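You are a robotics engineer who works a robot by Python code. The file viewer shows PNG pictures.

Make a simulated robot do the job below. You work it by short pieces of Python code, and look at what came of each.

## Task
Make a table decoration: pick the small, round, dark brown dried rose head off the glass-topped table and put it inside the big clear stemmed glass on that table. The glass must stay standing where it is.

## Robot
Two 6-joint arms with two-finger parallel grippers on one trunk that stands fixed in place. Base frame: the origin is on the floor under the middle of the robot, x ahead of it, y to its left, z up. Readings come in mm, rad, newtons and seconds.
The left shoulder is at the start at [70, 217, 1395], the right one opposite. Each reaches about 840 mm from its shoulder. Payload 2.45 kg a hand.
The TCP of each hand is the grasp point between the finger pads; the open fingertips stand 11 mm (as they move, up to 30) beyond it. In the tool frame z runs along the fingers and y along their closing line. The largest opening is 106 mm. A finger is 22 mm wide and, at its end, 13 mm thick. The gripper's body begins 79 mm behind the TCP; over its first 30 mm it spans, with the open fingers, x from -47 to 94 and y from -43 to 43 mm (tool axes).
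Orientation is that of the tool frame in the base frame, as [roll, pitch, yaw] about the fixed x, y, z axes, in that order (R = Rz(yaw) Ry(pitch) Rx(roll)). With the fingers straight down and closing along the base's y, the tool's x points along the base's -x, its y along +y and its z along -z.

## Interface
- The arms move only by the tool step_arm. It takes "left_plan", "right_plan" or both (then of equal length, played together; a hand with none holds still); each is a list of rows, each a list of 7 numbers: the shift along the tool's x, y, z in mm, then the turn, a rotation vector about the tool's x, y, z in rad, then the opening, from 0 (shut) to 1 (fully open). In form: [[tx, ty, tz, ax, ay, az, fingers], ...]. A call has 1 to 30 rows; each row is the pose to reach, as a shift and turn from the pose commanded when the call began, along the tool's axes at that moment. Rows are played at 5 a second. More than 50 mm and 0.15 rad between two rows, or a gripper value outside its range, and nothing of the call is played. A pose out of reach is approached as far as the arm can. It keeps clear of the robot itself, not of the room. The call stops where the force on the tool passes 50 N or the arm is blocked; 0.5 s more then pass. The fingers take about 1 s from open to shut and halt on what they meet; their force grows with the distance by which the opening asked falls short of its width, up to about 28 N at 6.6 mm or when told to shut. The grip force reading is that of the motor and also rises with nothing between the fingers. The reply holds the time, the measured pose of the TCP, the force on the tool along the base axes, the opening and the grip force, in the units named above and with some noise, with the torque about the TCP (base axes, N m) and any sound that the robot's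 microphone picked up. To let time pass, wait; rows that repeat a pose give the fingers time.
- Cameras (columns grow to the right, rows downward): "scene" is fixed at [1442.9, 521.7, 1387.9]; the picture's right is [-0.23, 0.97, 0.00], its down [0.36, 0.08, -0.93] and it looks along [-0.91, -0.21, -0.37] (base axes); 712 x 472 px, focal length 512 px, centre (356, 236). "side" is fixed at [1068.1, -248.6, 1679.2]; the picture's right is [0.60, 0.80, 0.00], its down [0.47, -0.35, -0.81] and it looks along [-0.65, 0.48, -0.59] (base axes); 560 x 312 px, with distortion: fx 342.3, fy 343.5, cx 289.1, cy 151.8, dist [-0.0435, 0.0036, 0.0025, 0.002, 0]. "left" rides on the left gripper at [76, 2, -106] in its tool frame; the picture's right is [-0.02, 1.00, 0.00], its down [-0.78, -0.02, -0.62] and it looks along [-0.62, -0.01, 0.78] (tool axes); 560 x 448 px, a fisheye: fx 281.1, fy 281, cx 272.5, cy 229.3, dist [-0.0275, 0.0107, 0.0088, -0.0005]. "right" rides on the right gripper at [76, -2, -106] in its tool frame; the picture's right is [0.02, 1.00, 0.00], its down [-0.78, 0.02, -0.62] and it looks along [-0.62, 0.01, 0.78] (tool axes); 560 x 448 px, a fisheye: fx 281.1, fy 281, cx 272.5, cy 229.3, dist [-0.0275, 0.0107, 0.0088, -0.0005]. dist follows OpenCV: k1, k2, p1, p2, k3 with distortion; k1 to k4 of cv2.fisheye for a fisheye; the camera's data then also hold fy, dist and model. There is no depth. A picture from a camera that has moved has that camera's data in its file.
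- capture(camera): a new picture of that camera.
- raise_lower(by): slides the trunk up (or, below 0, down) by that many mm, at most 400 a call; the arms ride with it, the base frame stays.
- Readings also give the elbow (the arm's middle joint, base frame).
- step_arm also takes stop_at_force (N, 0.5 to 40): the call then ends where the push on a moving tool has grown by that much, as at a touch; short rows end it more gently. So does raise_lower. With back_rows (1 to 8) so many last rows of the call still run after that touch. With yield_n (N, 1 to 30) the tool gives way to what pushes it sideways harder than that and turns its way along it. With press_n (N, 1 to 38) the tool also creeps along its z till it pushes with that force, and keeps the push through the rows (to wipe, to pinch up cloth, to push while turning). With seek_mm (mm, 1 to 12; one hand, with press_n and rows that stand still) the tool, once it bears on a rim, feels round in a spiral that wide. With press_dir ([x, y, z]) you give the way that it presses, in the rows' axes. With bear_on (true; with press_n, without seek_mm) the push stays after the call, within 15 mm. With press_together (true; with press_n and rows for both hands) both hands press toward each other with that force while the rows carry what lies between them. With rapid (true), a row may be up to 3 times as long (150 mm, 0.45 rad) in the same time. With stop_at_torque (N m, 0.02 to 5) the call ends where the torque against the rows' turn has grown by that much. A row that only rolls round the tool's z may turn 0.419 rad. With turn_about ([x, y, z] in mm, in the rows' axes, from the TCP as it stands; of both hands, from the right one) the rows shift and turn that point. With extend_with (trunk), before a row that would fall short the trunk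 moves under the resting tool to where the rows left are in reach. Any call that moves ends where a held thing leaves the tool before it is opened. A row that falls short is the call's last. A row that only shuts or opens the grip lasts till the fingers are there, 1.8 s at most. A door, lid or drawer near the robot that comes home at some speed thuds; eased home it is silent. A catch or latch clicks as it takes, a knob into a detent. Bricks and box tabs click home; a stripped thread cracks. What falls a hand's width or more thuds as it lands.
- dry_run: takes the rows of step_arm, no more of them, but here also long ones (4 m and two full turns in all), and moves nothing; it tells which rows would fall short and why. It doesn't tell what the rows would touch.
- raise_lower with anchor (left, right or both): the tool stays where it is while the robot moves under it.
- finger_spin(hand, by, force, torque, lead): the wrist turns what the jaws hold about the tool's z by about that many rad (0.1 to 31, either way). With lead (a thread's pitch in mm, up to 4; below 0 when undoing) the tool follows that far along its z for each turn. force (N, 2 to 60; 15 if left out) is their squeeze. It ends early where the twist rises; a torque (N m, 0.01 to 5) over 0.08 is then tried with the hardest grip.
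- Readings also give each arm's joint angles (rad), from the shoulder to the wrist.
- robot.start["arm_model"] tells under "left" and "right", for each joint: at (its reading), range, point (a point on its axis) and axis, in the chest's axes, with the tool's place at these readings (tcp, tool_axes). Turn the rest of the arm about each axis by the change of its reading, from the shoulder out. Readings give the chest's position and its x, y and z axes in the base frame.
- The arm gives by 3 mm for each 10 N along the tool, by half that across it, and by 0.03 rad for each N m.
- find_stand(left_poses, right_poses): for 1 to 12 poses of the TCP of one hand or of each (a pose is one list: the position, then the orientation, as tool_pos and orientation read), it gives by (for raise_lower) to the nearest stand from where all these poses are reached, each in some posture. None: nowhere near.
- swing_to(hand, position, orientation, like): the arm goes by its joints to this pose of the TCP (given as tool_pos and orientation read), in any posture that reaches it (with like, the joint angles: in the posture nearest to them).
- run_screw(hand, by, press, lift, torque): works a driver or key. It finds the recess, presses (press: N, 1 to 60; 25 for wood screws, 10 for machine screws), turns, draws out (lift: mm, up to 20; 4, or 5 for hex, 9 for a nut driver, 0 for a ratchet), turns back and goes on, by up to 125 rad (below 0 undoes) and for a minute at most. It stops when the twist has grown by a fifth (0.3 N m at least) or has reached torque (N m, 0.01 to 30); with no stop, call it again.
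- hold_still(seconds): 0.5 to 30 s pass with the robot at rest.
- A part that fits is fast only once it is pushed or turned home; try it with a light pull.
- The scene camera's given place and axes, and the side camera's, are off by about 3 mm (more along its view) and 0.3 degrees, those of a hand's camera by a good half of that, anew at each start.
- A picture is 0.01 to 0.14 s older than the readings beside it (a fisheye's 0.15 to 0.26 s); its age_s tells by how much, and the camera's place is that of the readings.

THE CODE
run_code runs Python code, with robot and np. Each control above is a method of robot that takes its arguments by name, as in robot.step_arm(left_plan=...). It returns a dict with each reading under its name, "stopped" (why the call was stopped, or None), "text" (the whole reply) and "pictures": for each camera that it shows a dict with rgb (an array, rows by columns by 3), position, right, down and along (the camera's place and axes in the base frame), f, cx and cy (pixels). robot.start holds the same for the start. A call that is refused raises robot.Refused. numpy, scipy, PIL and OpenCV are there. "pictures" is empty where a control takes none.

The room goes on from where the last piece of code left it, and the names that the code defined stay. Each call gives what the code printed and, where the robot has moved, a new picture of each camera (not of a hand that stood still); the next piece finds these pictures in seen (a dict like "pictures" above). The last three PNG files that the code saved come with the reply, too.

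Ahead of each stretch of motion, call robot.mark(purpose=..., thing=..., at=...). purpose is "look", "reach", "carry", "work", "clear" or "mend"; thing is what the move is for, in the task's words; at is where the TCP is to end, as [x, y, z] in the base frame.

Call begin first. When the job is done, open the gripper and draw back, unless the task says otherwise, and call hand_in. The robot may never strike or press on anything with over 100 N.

Request:
begin()

```text
The code runs in /workdir/runs/start0.
clock: 0.0
left_tool_pos: [641.7, 217.3, 1149.6]
left_orientation: [3.141, 0.0, -3.141]
left_wrist_force: [-0.2, -0.9, -0.6]
left_moment: [0.0, -0.01, 0.0]
left_opening: 105.9
left_grasp_force: 0.1
left_joint angles: [0.983, 0.0, 0.0, 1.045, 0.0, -2.025, 0.0]
left_elbow: [333.3, 217.4, 1252.0]
right_tool_pos: [642.2, -216.1, 1150.0]
right_orientation: [-3.14, -0.002, -3.141]
right_wrist_force: [-0.5, -0.4, -0.7]
right_moment: [0.02, -0.01, 0.01]
right_opening: 106.0
right_grasp_force: 0.1
right_joint angles: [0.986, 0.0, 0.0, 1.044, 0.0, -2.025, 0.0]
right_elbow: [335.8, -219.0, 1251.5]
trunk travel left (down, up): [-867.0, 73.0]
chest position: [6.5, 0.4, 1395.0]
chest axes: [[1.0, 0.0, -0.0043], [0.0, 1.0, 0.0], [0.0043, 0.0, 1.0]]
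at 0 s; pictures: scene, right, left, side
```

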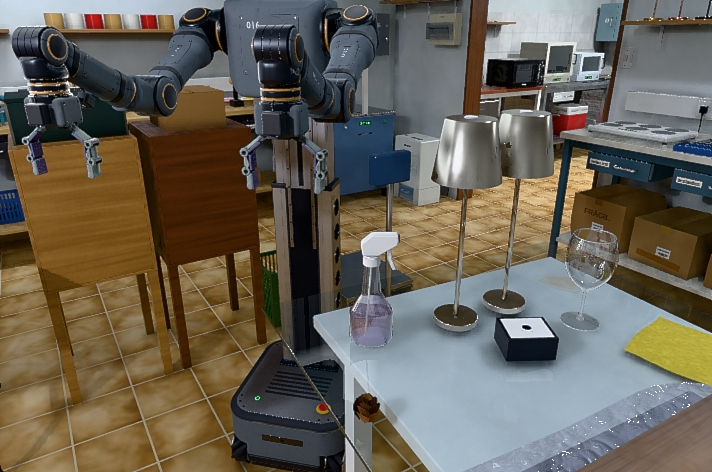

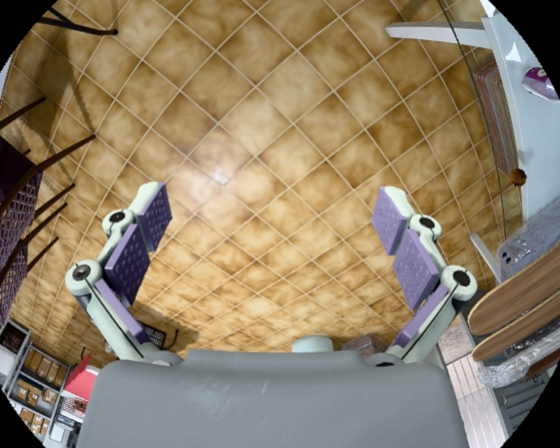

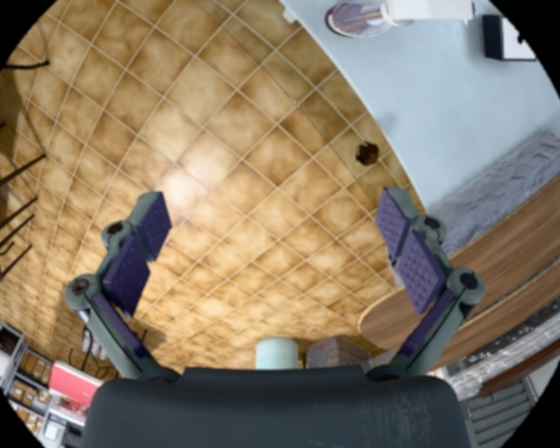

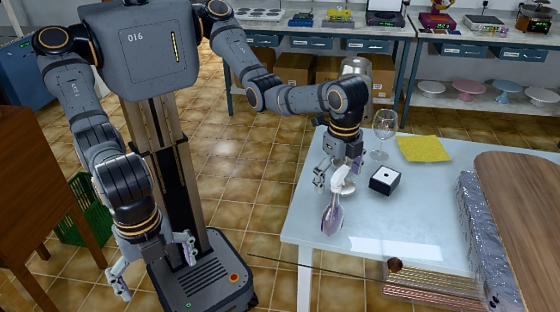

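```python
from PIL import Image
import cv2
print(robot.start.keys())
P=robot.start['pictures']
for k,v in P.items():
    print(k,{a:(b if a!='rgb' else b.shape) for a,b in v.items()})
print(robot.start['arm_model'])
def crop(pic,box,s,name):
    im=Image.fromarray(pic['rgb']).crop(box)
    im=im.resize((im.width*s,im.height*s),Image.BICUBIC); im.save(name)
crop(P['scene'],(300,90,712,472),3,'a.png')
crop(P['side'],(260,40,520,312),4,'b.png')
crop(P['left'],(250,0,560,260),4,'c.png')
```

```text
dict_keys(['stopped', 'text', 'clock', 'left_tool_pos', 'left_orientation', 'left_wrist_force', 'left_moment', 'left_opening', 'left_grasp_force', 'left_joint angles', 'left_elbow', 'right_tool_pos', 'right_orientation', 'right_wrist_force', 'right_moment', 'right_opening', 'right_grasp_force', 'right_joint angles', 'right_elbow', 'trunk travel left (down, up)', 'chest position', 'chest axes', 'pictures', 'arm_model'])
scene {'position': array([1442.9,  521.7, 1387.9]), 'right': array([-0.2272,  0.9738,  0.    ]), 'down': array([ 0.3557,  0.083 , -0.9309]), 'along': array([-0.9066, -0.2115, -0.3652]), 'f': 511.6, 'cx': 356.0, 'cy': 236.0, 'age_s': 0.082, 'rgb': (472, 712, 3)}
right {'position': array([ 566.5, -218.9, 1257.1]), 'right': array([-2.180e-02,  9.998e-01,  6.000e-04]), 'down': array([0.7837, 0.0167, 0.6209]), 'along': array([ 0.6207,  0.0141, -0.7839]), 'f': 281.1, 'cx': 272.5, 'cy': 229.3, 'fy': 281.0, 'dist': array([-0.0275,  0.0107,  0.0088, -0.0005]), 'model': 'fisheye', 'age_s': 0.197, 'rgb': (448, 560, 3)}
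left {'position': array([ 564.8,  219.1, 1255.8]), 'right': array([2.170e-02, 9.998e-01, 7.000e-04]), 'down': array([ 0.7836, -0.0175,  0.621 ]), 'along': array([ 0.6209, -0.0128, -0.7838]), 'f': 281.1, 'cx': 272.5, 'cy': 229.3, 'fy': 281.0, 'dist': array([-0.0275,  0.0107,  0.0088, -0.0005]), 'model': 'fisheye', 'age_s': 0.217, 'rgb': (448, 560, 3)}
side {'position': array([1068.1, -248.6, 1679.2]), 'right': array([0.5986, 0.801 , 0.    ]), 'down': array([ 0.4727, -0.3533, -0.8073]), 'along': array([-0.6467,  0.4833, -0.5901]), 'f': 342.3, 'cx': 289.1, 'cy': 151.8, 'fy': 343.5, 'dist': array([-0.0435,  0.0036,  0.0025,  0.002 ,  0.    ]), 'model': 'radial', 'age_s': 0.113, 'rgb': (312, 560, 3)}
{'left': {'at': [0.98332, 0.00017, 0.0, 1.04528, 0.00017, -2.02493, -0.00017], 'range': [[-1.15192, 2.96706], [-0.40143, 2.56563], [0.0, 0.0], [0.03491, 2.51327], [-2.86234, 2.86234], [-2.00713, 0.95993], [-3.00197, 3.00197]], 'point': [[64.1, 147.6, 0.7], [64.1, 216.6, 0.7], [138.6, 216.6, -48.4], [328.8, 216.7, -138.5], [434.3, 216.7, -119.0], [630.5, 216.7, -21.2], [631.0, 216.7, -76.2]], 'axis': [[0.0, -1.0, 0.0], [0.5507, 0.0, 0.8347], [0.0, 0.0, 0.0], [0.0001, -1.0, -0.0001], [-0.8951, 0.0, -0.4458], [0.0001, -1.0, 0.0], [-0.0078, 0.0, 1.0]], 'slides': [False, False, False, False, False, False, False], 'tcp': [632.2, 216.7, -238.2], 'tool_axes': [[-1.0, 0.0, -0.0078], [0.0, 1.0, 0.0], [0.0078, 0.0, -1.0]]}, 'right': {'at': [0.98594, -0.00017, 0.0, 1.04301, -0.00035, -2.02511, -0.00035], 'range': [[-1.15192, 2.96706], [-0.40143, 2.56563], [0.0, 0.0], [0.03491, 2.51327], [-2.86234, 2.86234], [-2.00713, 0.95993], [-3.00197, 3.00197]], 'point': [[64.1, -147.7, 0.7], [64.1, -216.7, 0.7], [138.7, -216.7, -48.3], [329.1, -216.7, -137.8], [434.7, -216.7, -118.2], [630.9, -216.7, -20.4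], [631.3, -216.7, -75.4]], 'axis': [[0.0, -1.0, 0.0], [-0.5485, 0.0, -0.8362], [0.0, 0.0, 0.0], [0.0001, -1.0, -0.0001], [0.895, 0.0001, 0.4461], [0.0, -1.0, 0.0002], [0.0081, -0.0002, -1.0]], 'slides': [False, False, False, False, False, False, False], 'tcp': [632.6, -216.7, -237.4], 'tool_axes': [[-1.0, -0.0003, -0.0081], [-0.0003, 1.0, -0.0002], [0.0081, -0.0002, -1.0]]}}
at 0 s; pictures: a.png, b.png, c.png
```

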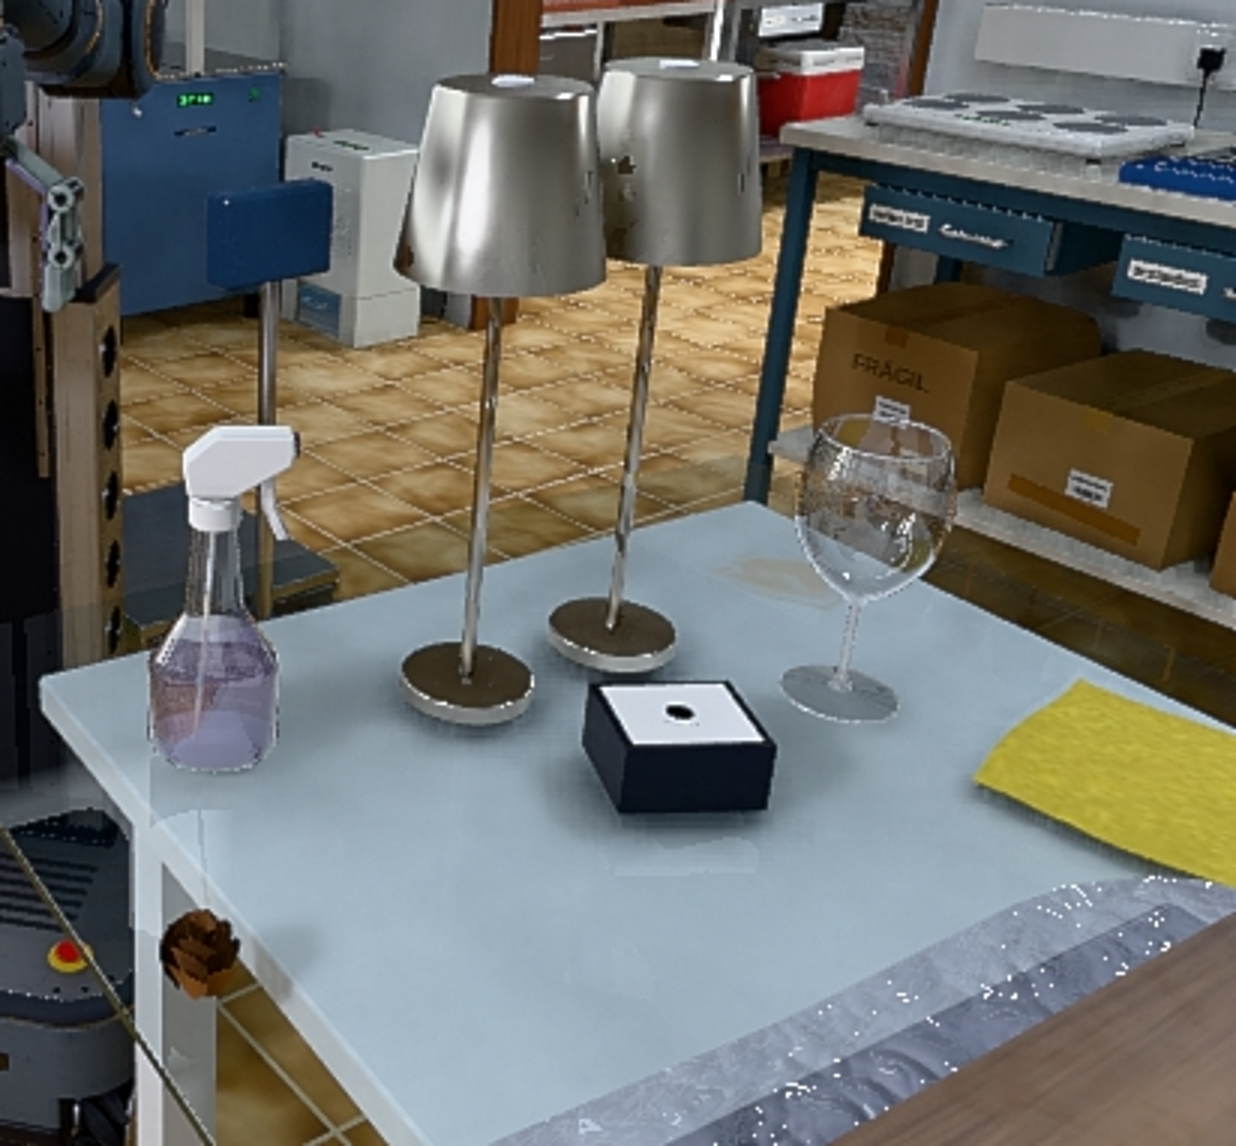

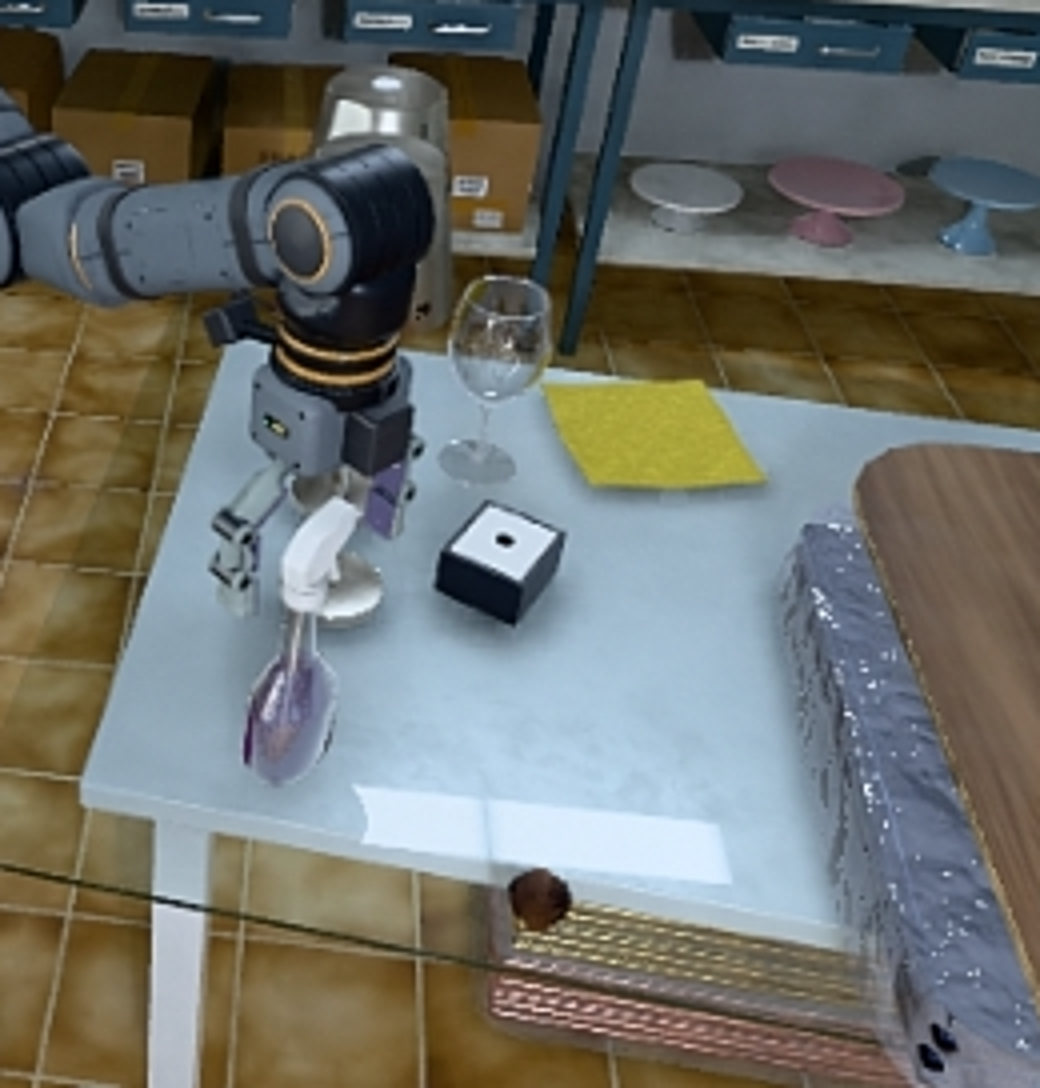

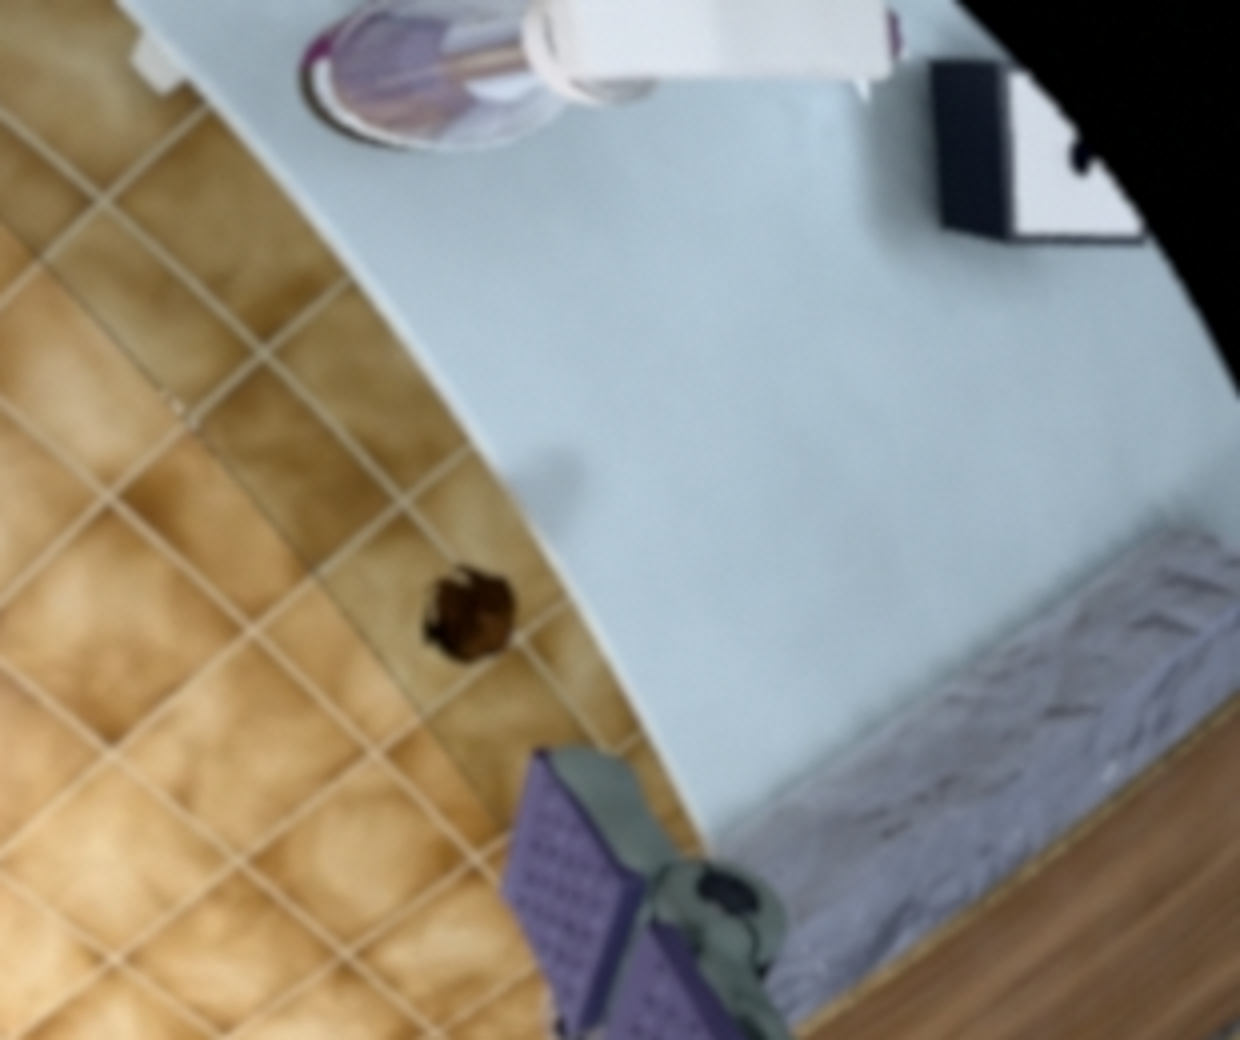

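```python
from scipy.spatial.transform import Rotation as Rot
def KK(p): return np.array([[p['f'],0,p['cx']],[0,p.get('fy',p['f']),p['cy']],[0,0,1.]])
def ray(p,u,v):
    pt=np.array([[[u,v]]],float)
    if p.get('model')=='fisheye': x,y=cv2.fisheye.undistortPoints(pt,KK(p),np.array(p['dist'],float))[0,0]
    elif p.get('model')=='radial': x,y=cv2.undistortPoints(pt,KK(p),np.array(p['dist'],float))[0,0]
    else: x,y=(u-p['cx'])/p['f'],(v-p['cy'])/p['f']
    d=x*p['right']+y*p['down']+p['along']
    return np.array(p['position'],float),d/np.linalg.norm(d)
def proj(p,X):
    X=np.atleast_2d(np.array(X,float))-p['position']
    c=np.stack([X@p['right'],X@p['down'],X@p['along']],1)
    if p.get('model')=='fisheye':
        r=np.hypot(c[:,0],c[:,1]); th=np.arctan2(r,c[:,2]); k=p['dist']
        td=th*(1+k[0]*th**2+k[1]*th**4+k[2]*th**6+k[3]*th**8)
        return np.stack([p['cx']+p['f']*td*c[:,0]/r,p['cy']+p['fy']*td*c[:,1]/r],1)
    d=np.array(p['dist'],float) if 'dist' in p else np.zeros(5)
    return cv2.projectPoints(c,np.zeros(3),np.zeros(3),KK(p),d)[0][:,0]
def tri(obs):
    A=np.zeros((3,3));b=np.zeros(3);rs=[]
    for p,u,v in obs:
        o,d=ray(p,u,v);M=np.eye(3)-np.outer(d,d);A+=M;b+=M@o;rs.append((o,M))
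    X=np.linalg.solve(A,b)
    return X.round(1),[round(float(np.linalg.norm(M@(X-o))),1) for o,M in rs]
def onz(p,u,v,z):
    o,d=ray(p,u,v); return (o+d*(z-o[2])/d[2]).round(1)
S,D,L,Rr=P['scene'],P['side'],P['left'],P['right']
s=lambda x,y:(S,300+x/3-.5,90+y/3-.5)
d=lambda x,y:(D,260+x/4-.5,40+y/4-.5)
l=lambda x,y:(L,250+x/4-.5,y/4-.5)
print('rose',tri([s(201,954),d(540,899),l(470,615),(Rr,518,177)]))
print('rose',tri([s(201,954),d(540,899),l(470,615)]))
print('glass foot',tri([s(840,692),d(477,461)]))
print('glass rim',tri([s(885,439),d(509,293)]))
print('box hole',tri([s(680,712),d(505,541),l(1083,157)]))
print('lamp base1',tri([s(467,675),d(338,590)]))
print('lamp top2',tri([s(679,65),d(388,83)]))
print('nozzle',tri([s(297,444),d(352,505),l(895,35)]))
print('table corner',tri([s(42,680),d(82,783)]))
crop(S,(540,210,640,345),8,'a.png')
crop(D,(355,95,415,170),14,'b.png')
crop(S,(340,380,395,435),16,'c.png')
```

```text
rose (array([753.9, 382.6, 800.8]), [3.4, 0.2, 2.9, 1.1])
rose (array([754.5, 382.4, 801.2]), [3.2, 0.5, 3.0])
glass foot (array([339.7, 786.7, 784.2]), [0.1, 0.1])
glass rim (array([339.9, 786.5, 992.4]), [2.0, 2.0])
box hole (array([480.2, 655.9, 833.1]), [1.3, 2.2, 3.4])
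lamp base1 (array([407.3, 508.7, 797.9]), [2.9, 2.9])
lamp top2 (array([ 295.8,  619.7, 1239.3]), [0.5, 0.5])
nozzle (array([ 508.9,  393.8, 1019. ]), [4.5, 1.8, 5.4])
table corner (array([436.7, 184.6, 771. ]), [1.2, 1.2])
at 0 s; pictures: a.png, b.png, c.png
```

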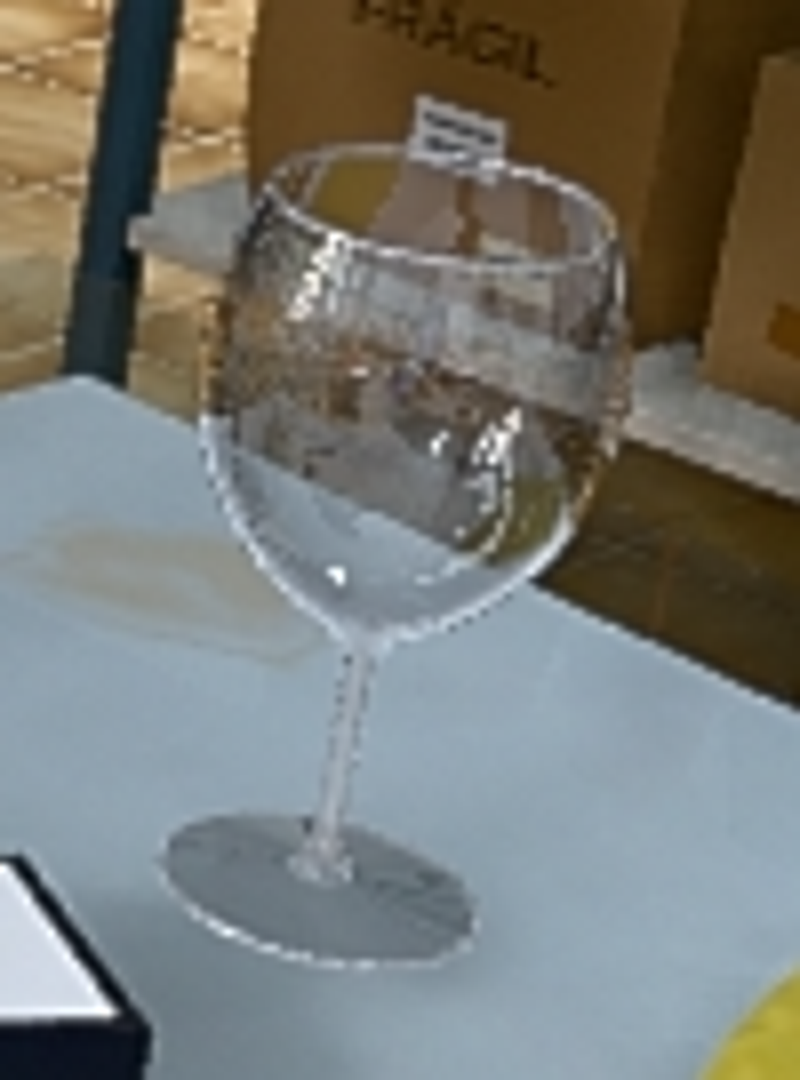

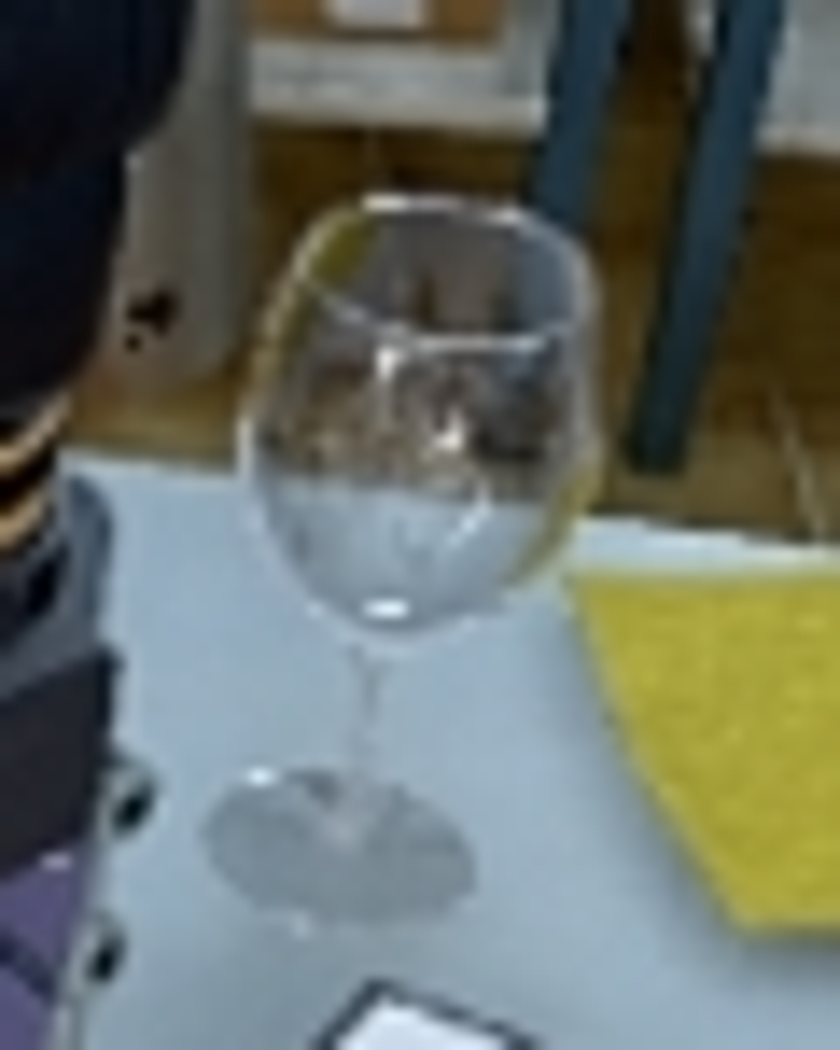

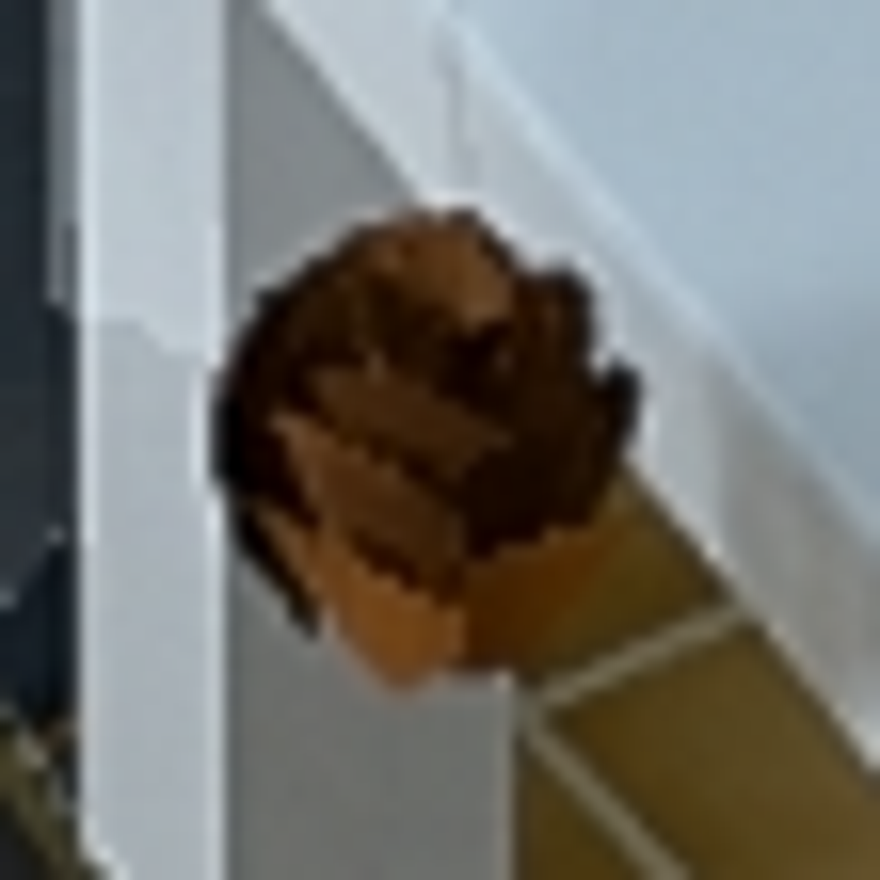

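```python
def avg(cam,n=6):
    ps=[robot.capture(camera=cam)['pictures'][cam] for i in range(n)]
    p=dict(ps[-1]); p['rgb']=np.mean([q['rgb'].astype(float) for q in ps],0).round().astype(np.uint8)
    for k in ['position','right','down','along']: p[k]=np.mean([q[k] for q in ps],0)
    return p
S,D,L,Rr=avg('scene'),avg('side'),avg('left'),avg('right')
crop(S,(0,0,420,360),3,'a.png')
crop(D,(170,0,420,260),5,'b.png')
crop(D,(0,0,280,312),4,'c.png')
```

```text
at 0 s; pictures: a.png, b.png, c.png
```

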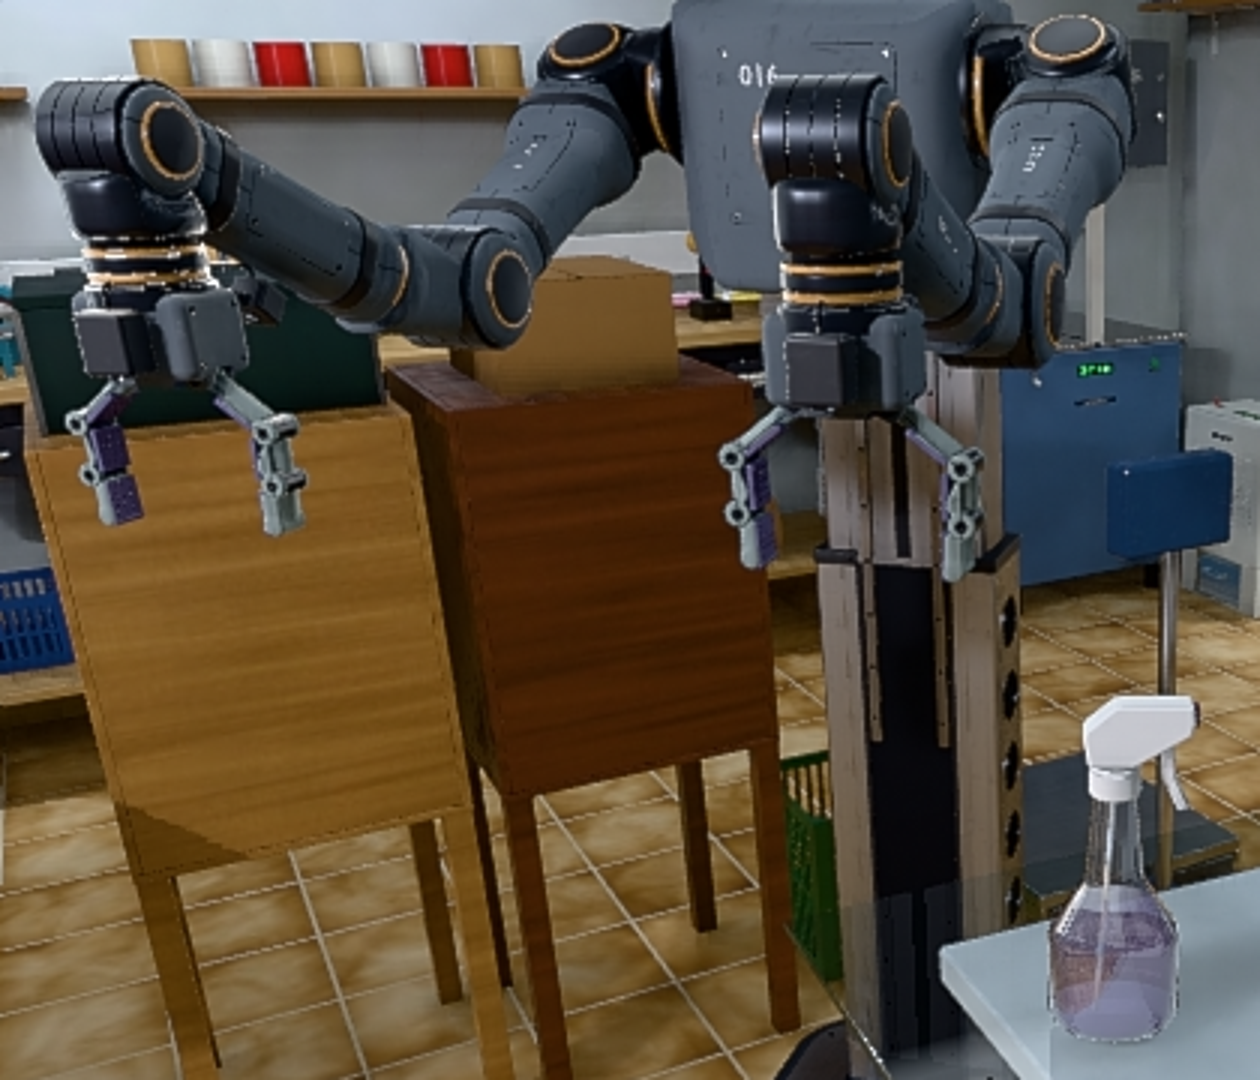

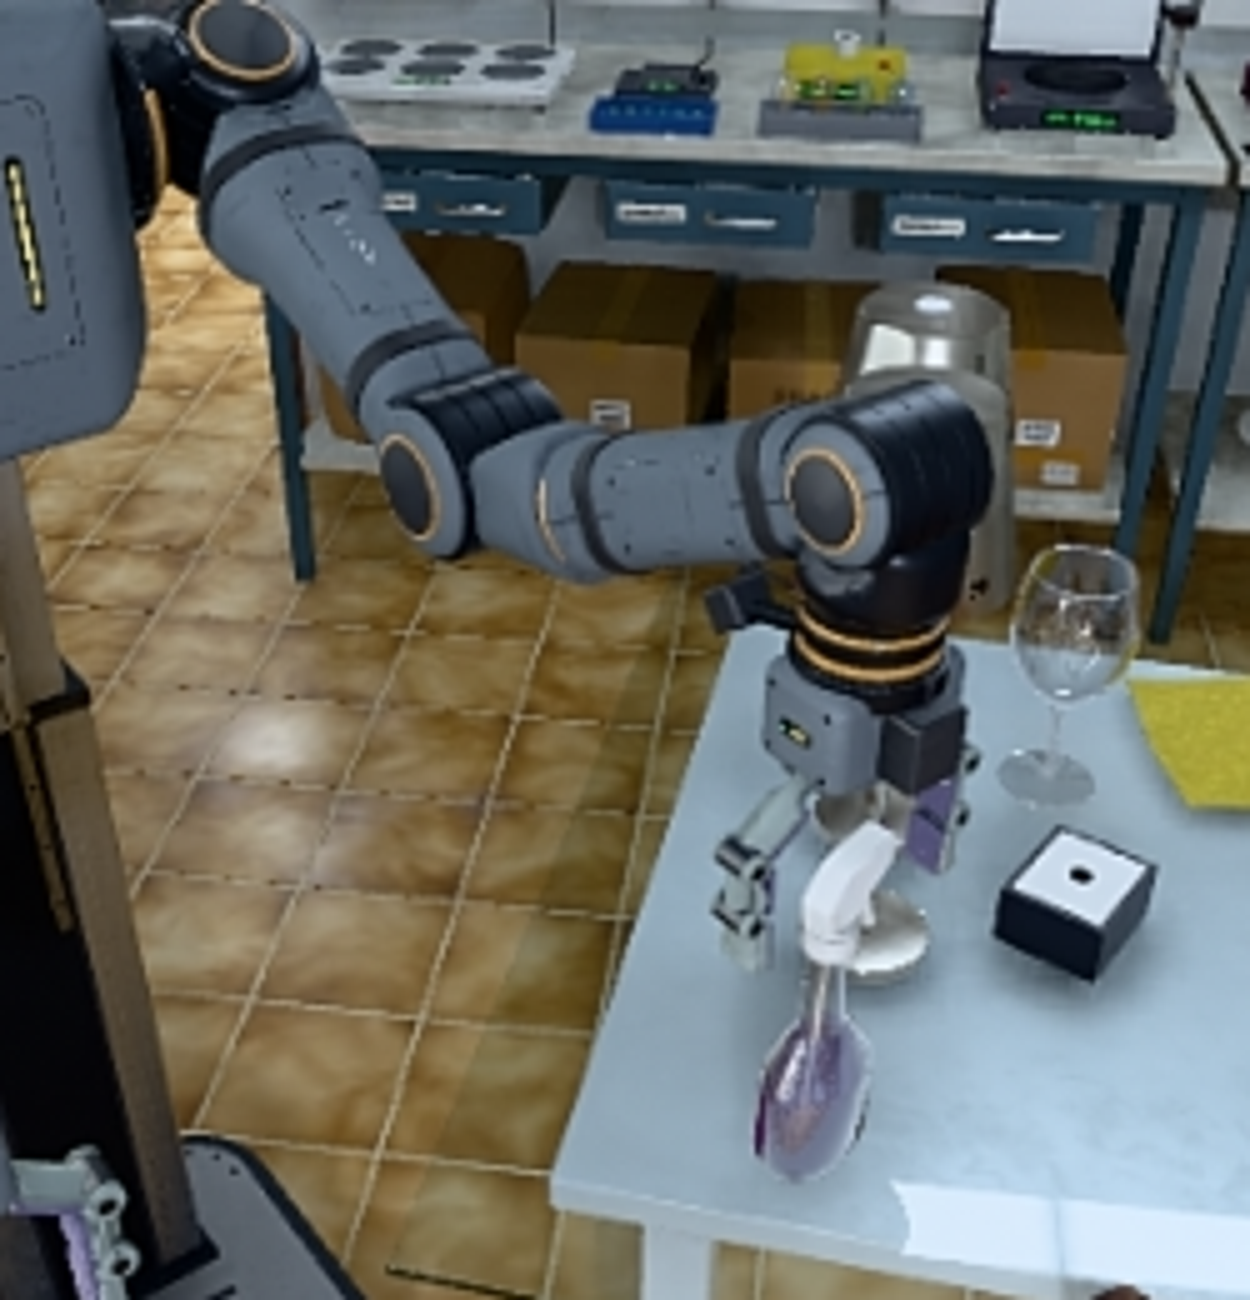

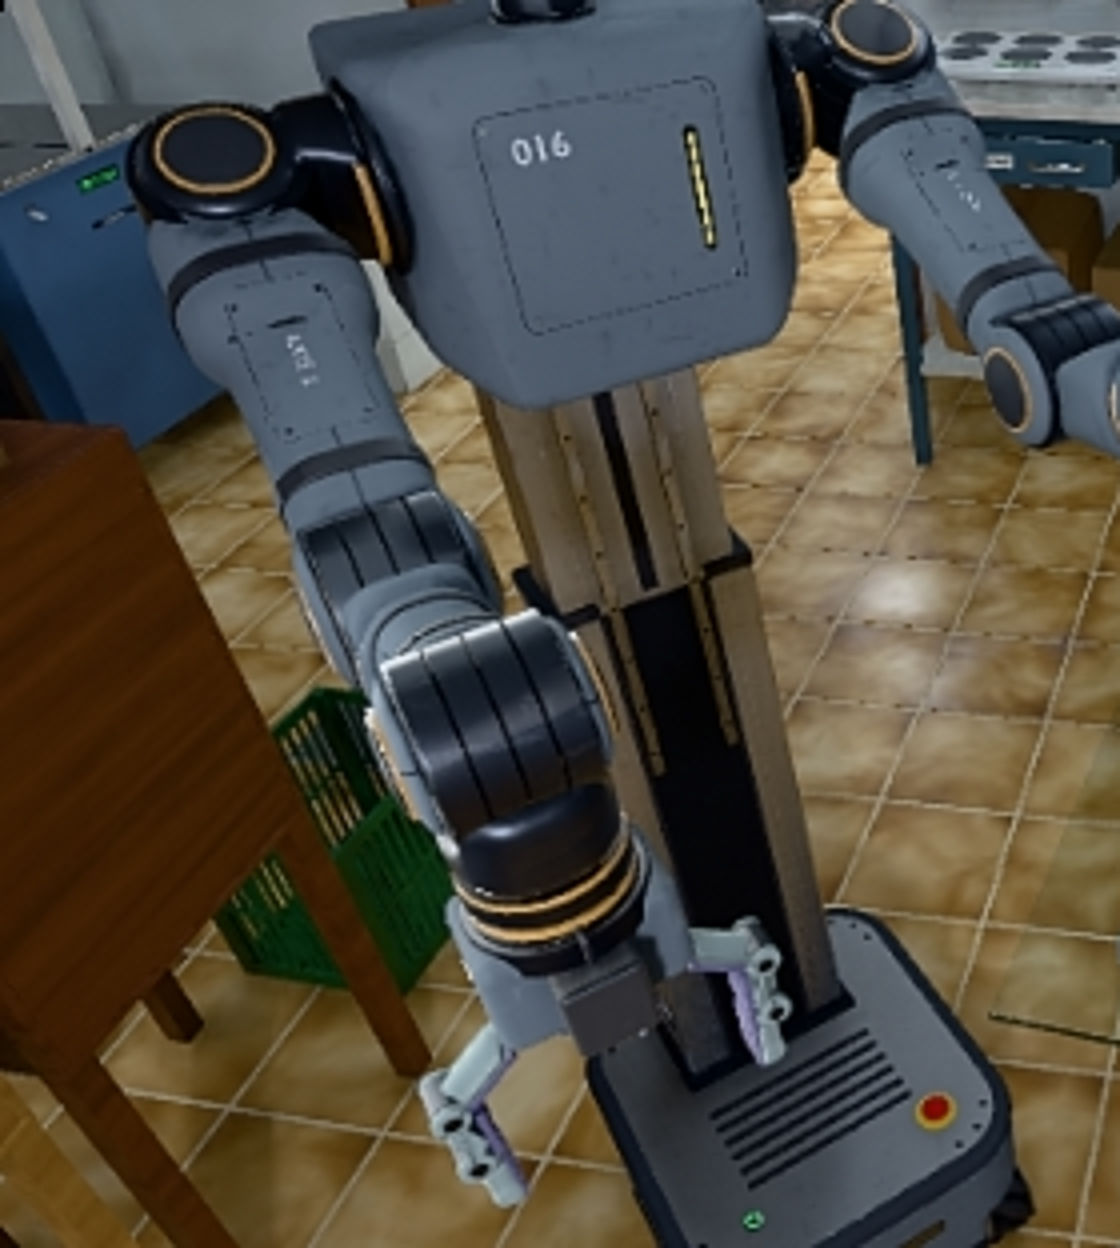

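```python
s=lambda x,y:(S,300+x/3-.5,90+y/3-.5)
s2=lambda x,y:(S,x/3-.5,y/3-.5)
d=lambda x,y:(D,260+x/4-.5,40+y/4-.5)
d2=lambda x,y:(D,170+x/5-.5,y/5-.5)
d3=lambda x,y:(D,x/4-.5,y/4-.5)
print('glass top corner',tri([s2(787,925),d2(388,1268)]))
print('glass edge',onz(S,370,470,781),onz(*d(880,1045),781),onz(*l(0,210),781),onz(*l(480,800),781))
print('glass back edge',onz(*d2(690,580),781),onz(*s(560,500),781))
print('collar',tri([s2(1114,783),d2(831,945)]))
print('bottle head back',tri([s2(1085,735),d2(822,885)]))
print('bottle base',onz(*s2(1113,1018),781),onz(*d2(808,1125),781))
print('lamp1 top',tri([s(513,81),d2(925,385)]))
print('lamp2 base',onz(*s(612,628),798))
print('cab legs',onz(S,77,402,0),onz(S,168,373,0),onz(S,187,368,0),onz(S,262,343,0),onz(S,150,333,0),onz(*d3(415,1072),0))
print('cab top corner',tri([s2(752,385),d3(122,428)]))
print('right cam legs',onz(Rr,117,32,0),onz(Rr,95,136,0),onz(Rr,74,185,0),onz(Rr,67,204,0),onz(Rr,45,98,0))
print('foil corner',tri([d(808,525),l(1170,525)]))
print('foil edge',onz(*l(710,850),790),onz(*l(1170,525),800),onz(*s(500,1140),800),onz(*s(1100,880),800))
print('board', tri([d(870,470),(S,735,385)]))
from PIL import ImageDraw
def circ(c,r,n=48):
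    t=np.linspace(0,2*np.pi,n); return np.array(c)+np.stack([r*np.cos(t),r*np.sin(t),0*t],1)
def overlay(p,curves,box,sc,name):
    im=Image.fromarray(p['rgb']).crop(box); im=im.resize((im.width*sc,im.height*sc),Image.BICUBIC); dr=ImageDraw.Draw(im)
    for c in curves:
        uv=(proj(p,c)-np.array(box[:2])+.5)*sc
        if len(uv)==1: dr.ellipse([uv[0,0]-3,uv[0,1]-3,uv[0,0]+3,uv[0,1]+3],outline=(0,255,0))
        else: dr.line([tuple(q) for q in uv],fill=(255,0,0),width=1)
    im.save(name)
cur=[circ([340,786.5,992],44),circ([340,786.5,783],46),circ([340,786.5,940],53),circ([340,786.5,868],8),
 circ([407,509,1239],52),circ([407,509,1110],70),circ([296,620,1239],52),circ([296,620,1110],70),circ([407,509,798],50),circ([296,620,798],50),
 circ([503,332,783],42),circ([503,332,850],45),circ([503,332,975],17),circ([754,382.5,801],22)]
overlay(S,cur,(300,90,712,472),3,'a.png'); overlay(D,cur,(260,40,520,312),4,'b.png')
```

```text
glass top corner (array([437.6,  55.1, 777.4]), [1.4, 1.4])
glass edge [867.3 409.  781. ] [972.3 493.  781. ] [579.2 182.5 781. ] [866.3 414.7 781. ]
glass back edge [-114.6  754.7  781. ] [  7.7 581.4 781. ]
collar (array([524.4, 337.2, 966.7]), [1.3, 1.3])
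bottle head back (array([ 525. ,  323.1, 1009.2]), [8.8, 8.8])
bottle base [518.2 338.  781. ] [509.6 349.5 781. ]
lamp1 top (array([ 393.2,  509.3, 1240.3]), [1.5, 1.5])
lamp2 base [300.8 619.4 798. ]
cab legs [  54.9 -966.8    0. ] [-201.1 -714.1    0. ] [-253.1 -651.6    0. ] [-516.5 -403.1    0. ] [-472.7 -984.5    0. ] [-514.9 -406.1    0. ]
cab top corner (array([-506.4, -375. , 1038.2]), [1.6, 1.6])
right cam legs [ 437.8 -924.7    0. ] [  950.6 -1151.3     0. ] [ 1241.9 -1418.5     0. ] [ 1379.3 -1545.9     0. ] [  676.  -1455.1     0. ]
foil corner (array([650.5, 878.5, 815.8]), [33.8, 33.8])
foil edge [891.7 561.4 790. ] [648.2 842.7 800. ] [852.7 548.5 800. ] [566.9 896.1 800. ]
board (array([669.1, 949.3, 888.9]), [7.6, 7.6])
at 0 s; pictures: a.png, b.png
```

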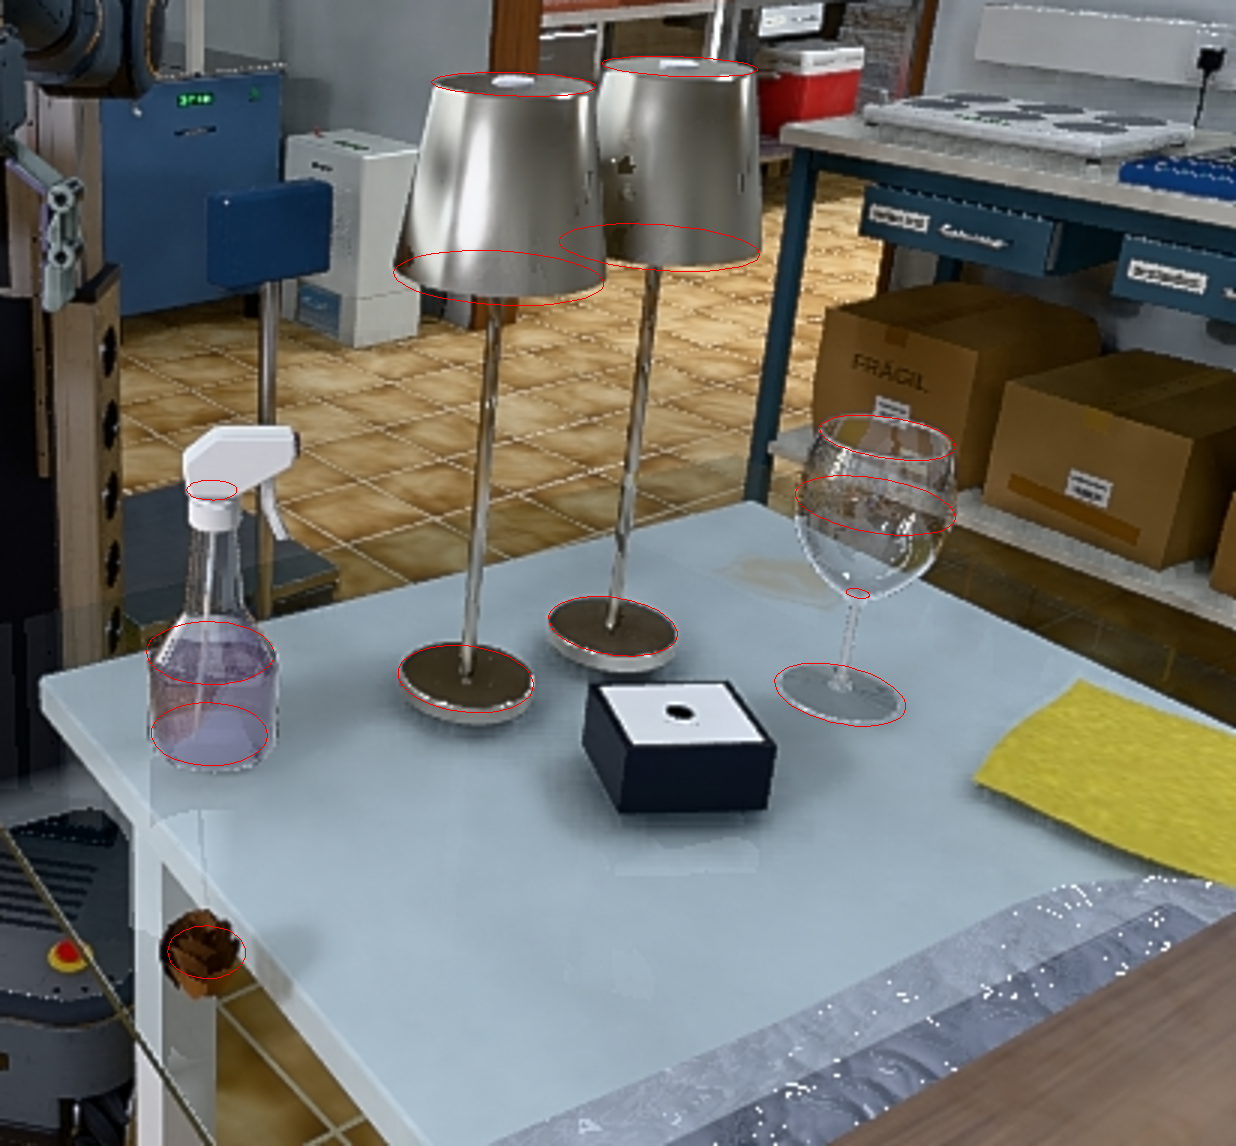

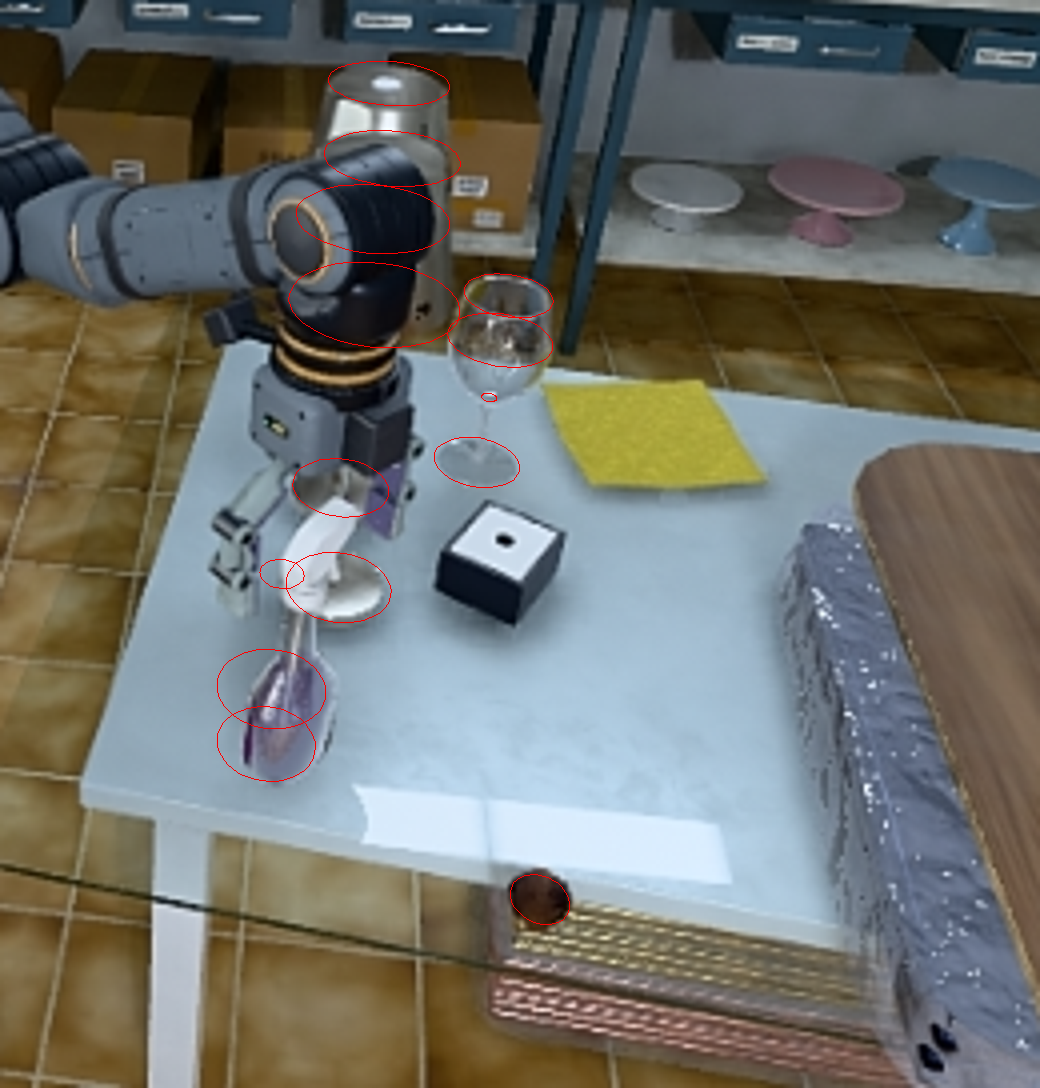

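```python
AM=robot.start['arm_model']['left']
Q0=np.array(AM['at']);PT=np.array(AM['point']);AX=np.array(AM['axis']);RG=np.array(AM['range'])
TCP0=np.array(AM['tcp']);TR0=np.array(AM['tool_axes']).T
CH=np.array(robot.start['chest axes']).T
JI=[0,1,3,4,5,6]
LO=RG[JI,0];HI=RG[JI,1]
def rotm(a,t):
    a=a/np.linalg.norm(a);K=np.array([[0,-a[2],a[1]],[a[2],0,-a[0]],[-a[1],a[0],0]])
    return np.eye(3)+np.sin(t)*K+(1-np.cos(t))*K@K
def frames(q,h):
    R=CH.copy();t=np.array([6.5,0.4,h]);out=[]
    for qi,j in zip(q,JI):
        M=rotm(AX[j],qi-Q0[j]); t=t+R@(PT[j]-M@PT[j]); R=R@M; out.append((R,t))
    return out
def fk(q,h):
    R,t=frames(q,h)[-1]; return R@TCP0+t,R@TR0
q_start=np.array(robot.start['left_joint angles'])[JI]
print(fk(q_start,1395))
def seg(a,b,r0,r1,n): 
    return [list(np.array(a)+(np.array(b)-np.array(a))*u)+[r0+(r1-r0)*u] for u in np.linspace(0,1,n)]
Y=216.7
UP=np.array(seg([64,Y,0],[305,Y,-155],62,52,6)+[[329,Y+25,-138.5,52],[329,Y-25,-138.5,52]])
FA=np.array(seg([375,Y,-143],[420,Y,-126],50,50,2)+seg([445,Y,-113.6],[600,Y,-36],44,40,7))
WR=np.array([[630.5,Y+15,-21,40],[630.5,Y-15,-21,40]])
def hand_sph(op):
    ext=11+19*np.sqrt(max(0,1-(op/106.)**2))
    H=seg([0,0,-185],[0,0,-135],40,40,3)+[[x,y,z,24] for x in(-25,20) for y in(-22,22) for z in(-100,-115)]+[[50,0,-120,20],[76,0,-112,26]]
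    for sg in(-1,1):
        H+=seg([0,sg*25,-80],[0,sg*(op/2+12),ext-62],14,15,3)+[[0,sg*(op/2+10),ext-45,14],[0,sg*(op/2+10),ext-30,14]]
    H=np.array(H,float); H[:,:3]=H[:,:3]@TR0.T+TCP0; return H
def spheres(q,h,op=60):
    F=frames(q,h);o=[]
    for A,i in((UP,1),(FA,2),(WR,3),(hand_sph(op),5)):
        R,t=F[i];o.append(np.c_[A[:,:3]@R.T+t,A[:,3]])
    return np.vstack(o)
def sd_rev(X,c,prof):
    # distance to a convex body of revolution; prof=[(r0,z0),(r1,z1)]
    r=np.hypot(X[:,0]-c[0],X[:,1]-c[1]);p=np.c_[r,X[:,2]]
    (r0,z0),(r1,z1)=prof
    V=np.array([(0,z0),(r0,z0),(r1,z1),(0,z1)],float);ds=[]
    for a,b in zip(V[:-1],V[1:]):
        u=np.clip((p-a)@(b-a)/((b-a)@(b-a)),0,1);ds.append(np.linalg.norm(p-a-u[:,None]*(b-a),axis=1))
    dd=np.min(ds,0);ins=(p[:,1]>z0)&(p[:,1]<z1)&(r<r0+(r1-r0)*(p[:,1]-z0)/(z1-z0))
    return np.where(ins,-dd,dd)
def sd_box(X,c,hs,yaw=0):
    p=np.abs((X-np.array(c))@rotm(np.array([0,0,1.]),yaw))-np.array(hs)
    return np.linalg.norm(np.maximum(p,0),axis=1)+np.minimum(p.max(1),0)
ty=np.arctan2(409-55,867-437);e1=np.array([np.cos(ty),np.sin(ty),0]);e2=np.array([-np.sin(ty),np.cos(ty),0])
TZ=781
def clear(q,h,op=60):
    Sx=spheres(q,h,op);X=Sx[:,:3];r=Sx[:,3];o={}
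    for n,c in(('lamp1',(400,508)),('lamp2',(298,620))):
        o[n]=(np.minimum(sd_rev(X,c,[(70,1113),(52,1241)]),sd_rev(X,c,[(7,781),(7,1113)]))-r).min()
    o['bottle']=(np.minimum.reduce([sd_rev(X,(521,338),[(45,781),(45,870)]),sd_rev(X,(521,338),[(45,870),(18,910)]),sd_rev(X,(521,338),[(19,900),(19,980)]),sd_box(X,(518,358,990),(20,41,40))])-r).min()
    o['table']=(sd_box(X,np.array([437,55,TZ-20])+e1*700+e2*550,(700,550,20),ty)-r).min()
    o['board']=(sd_box(X,np.array([870,540,840])+e1*300+e2*200,(300,350,60),ty)-r).min()
    return o
from scipy.optimize import least_squares,minimize
def ik(p,R,h,q0):
    def f(q):
        pp,RR=fk(q,h);return np.r_[pp-p,200*Rot.from_matrix(RR@R.T).as_rotvec()]
    r=least_squares(f,np.clip(q0,LO+1e-3,HI-1e-3),bounds=(LO,HI));return r.x,np.linalg.norm(r.fun)
print(clear(q_start,1395,106))
def sph_overlay(p,Sx,box,sc,name):
    im=Image.fromarray(p['rgb']).crop(box); im=im.resize((im.width*sc,im.height*sc),Image.BICUBIC); dr=ImageDraw.Draw(im)
    uv=(proj(p,Sx[:,:3])-np.array(box[:2])+.5)*sc; rr=Sx[:,3]*p['f']/((Sx[:,:3]-p['position'])@p['along'])*sc
    for (u,v),r in zip(uv,rr): dr.ellipse([u-r,v-r,u+r,v+r],outline=(255,0,0))
    im.save(name)
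sph_overlay(D,spheres(q_start,1395,106),(170,0,420,260),5,'a.png')
sph_overlay(S,spheres(q_start,1395,106),(200,0,420,220),5,'b.png')
crop(S,(230,110,340,200),12,'c.png')
```

```text
(array([ 637.55498071,  217.03014903, 1153.81522094]), array([[-1.00003566e+00, -1.03604760e-04,  2.82998597e-03],
       [-1.03443105e-04,  9.99999993e-01,  5.80459232e-05],
       [-2.82999196e-03,  5.77517367e-05, -1.00003566e+00]]))
{'lamp1': np.float64(169.5993017582383), 'lamp2': np.float64(274.5000613923067), 'bottle': np.float64(163.94230434668015), 'table': np.float64(377.8195368127615), 'board': np.float64(425.62768160022756)}
at 0 s; pictures: a.png, b.png, c.png
```

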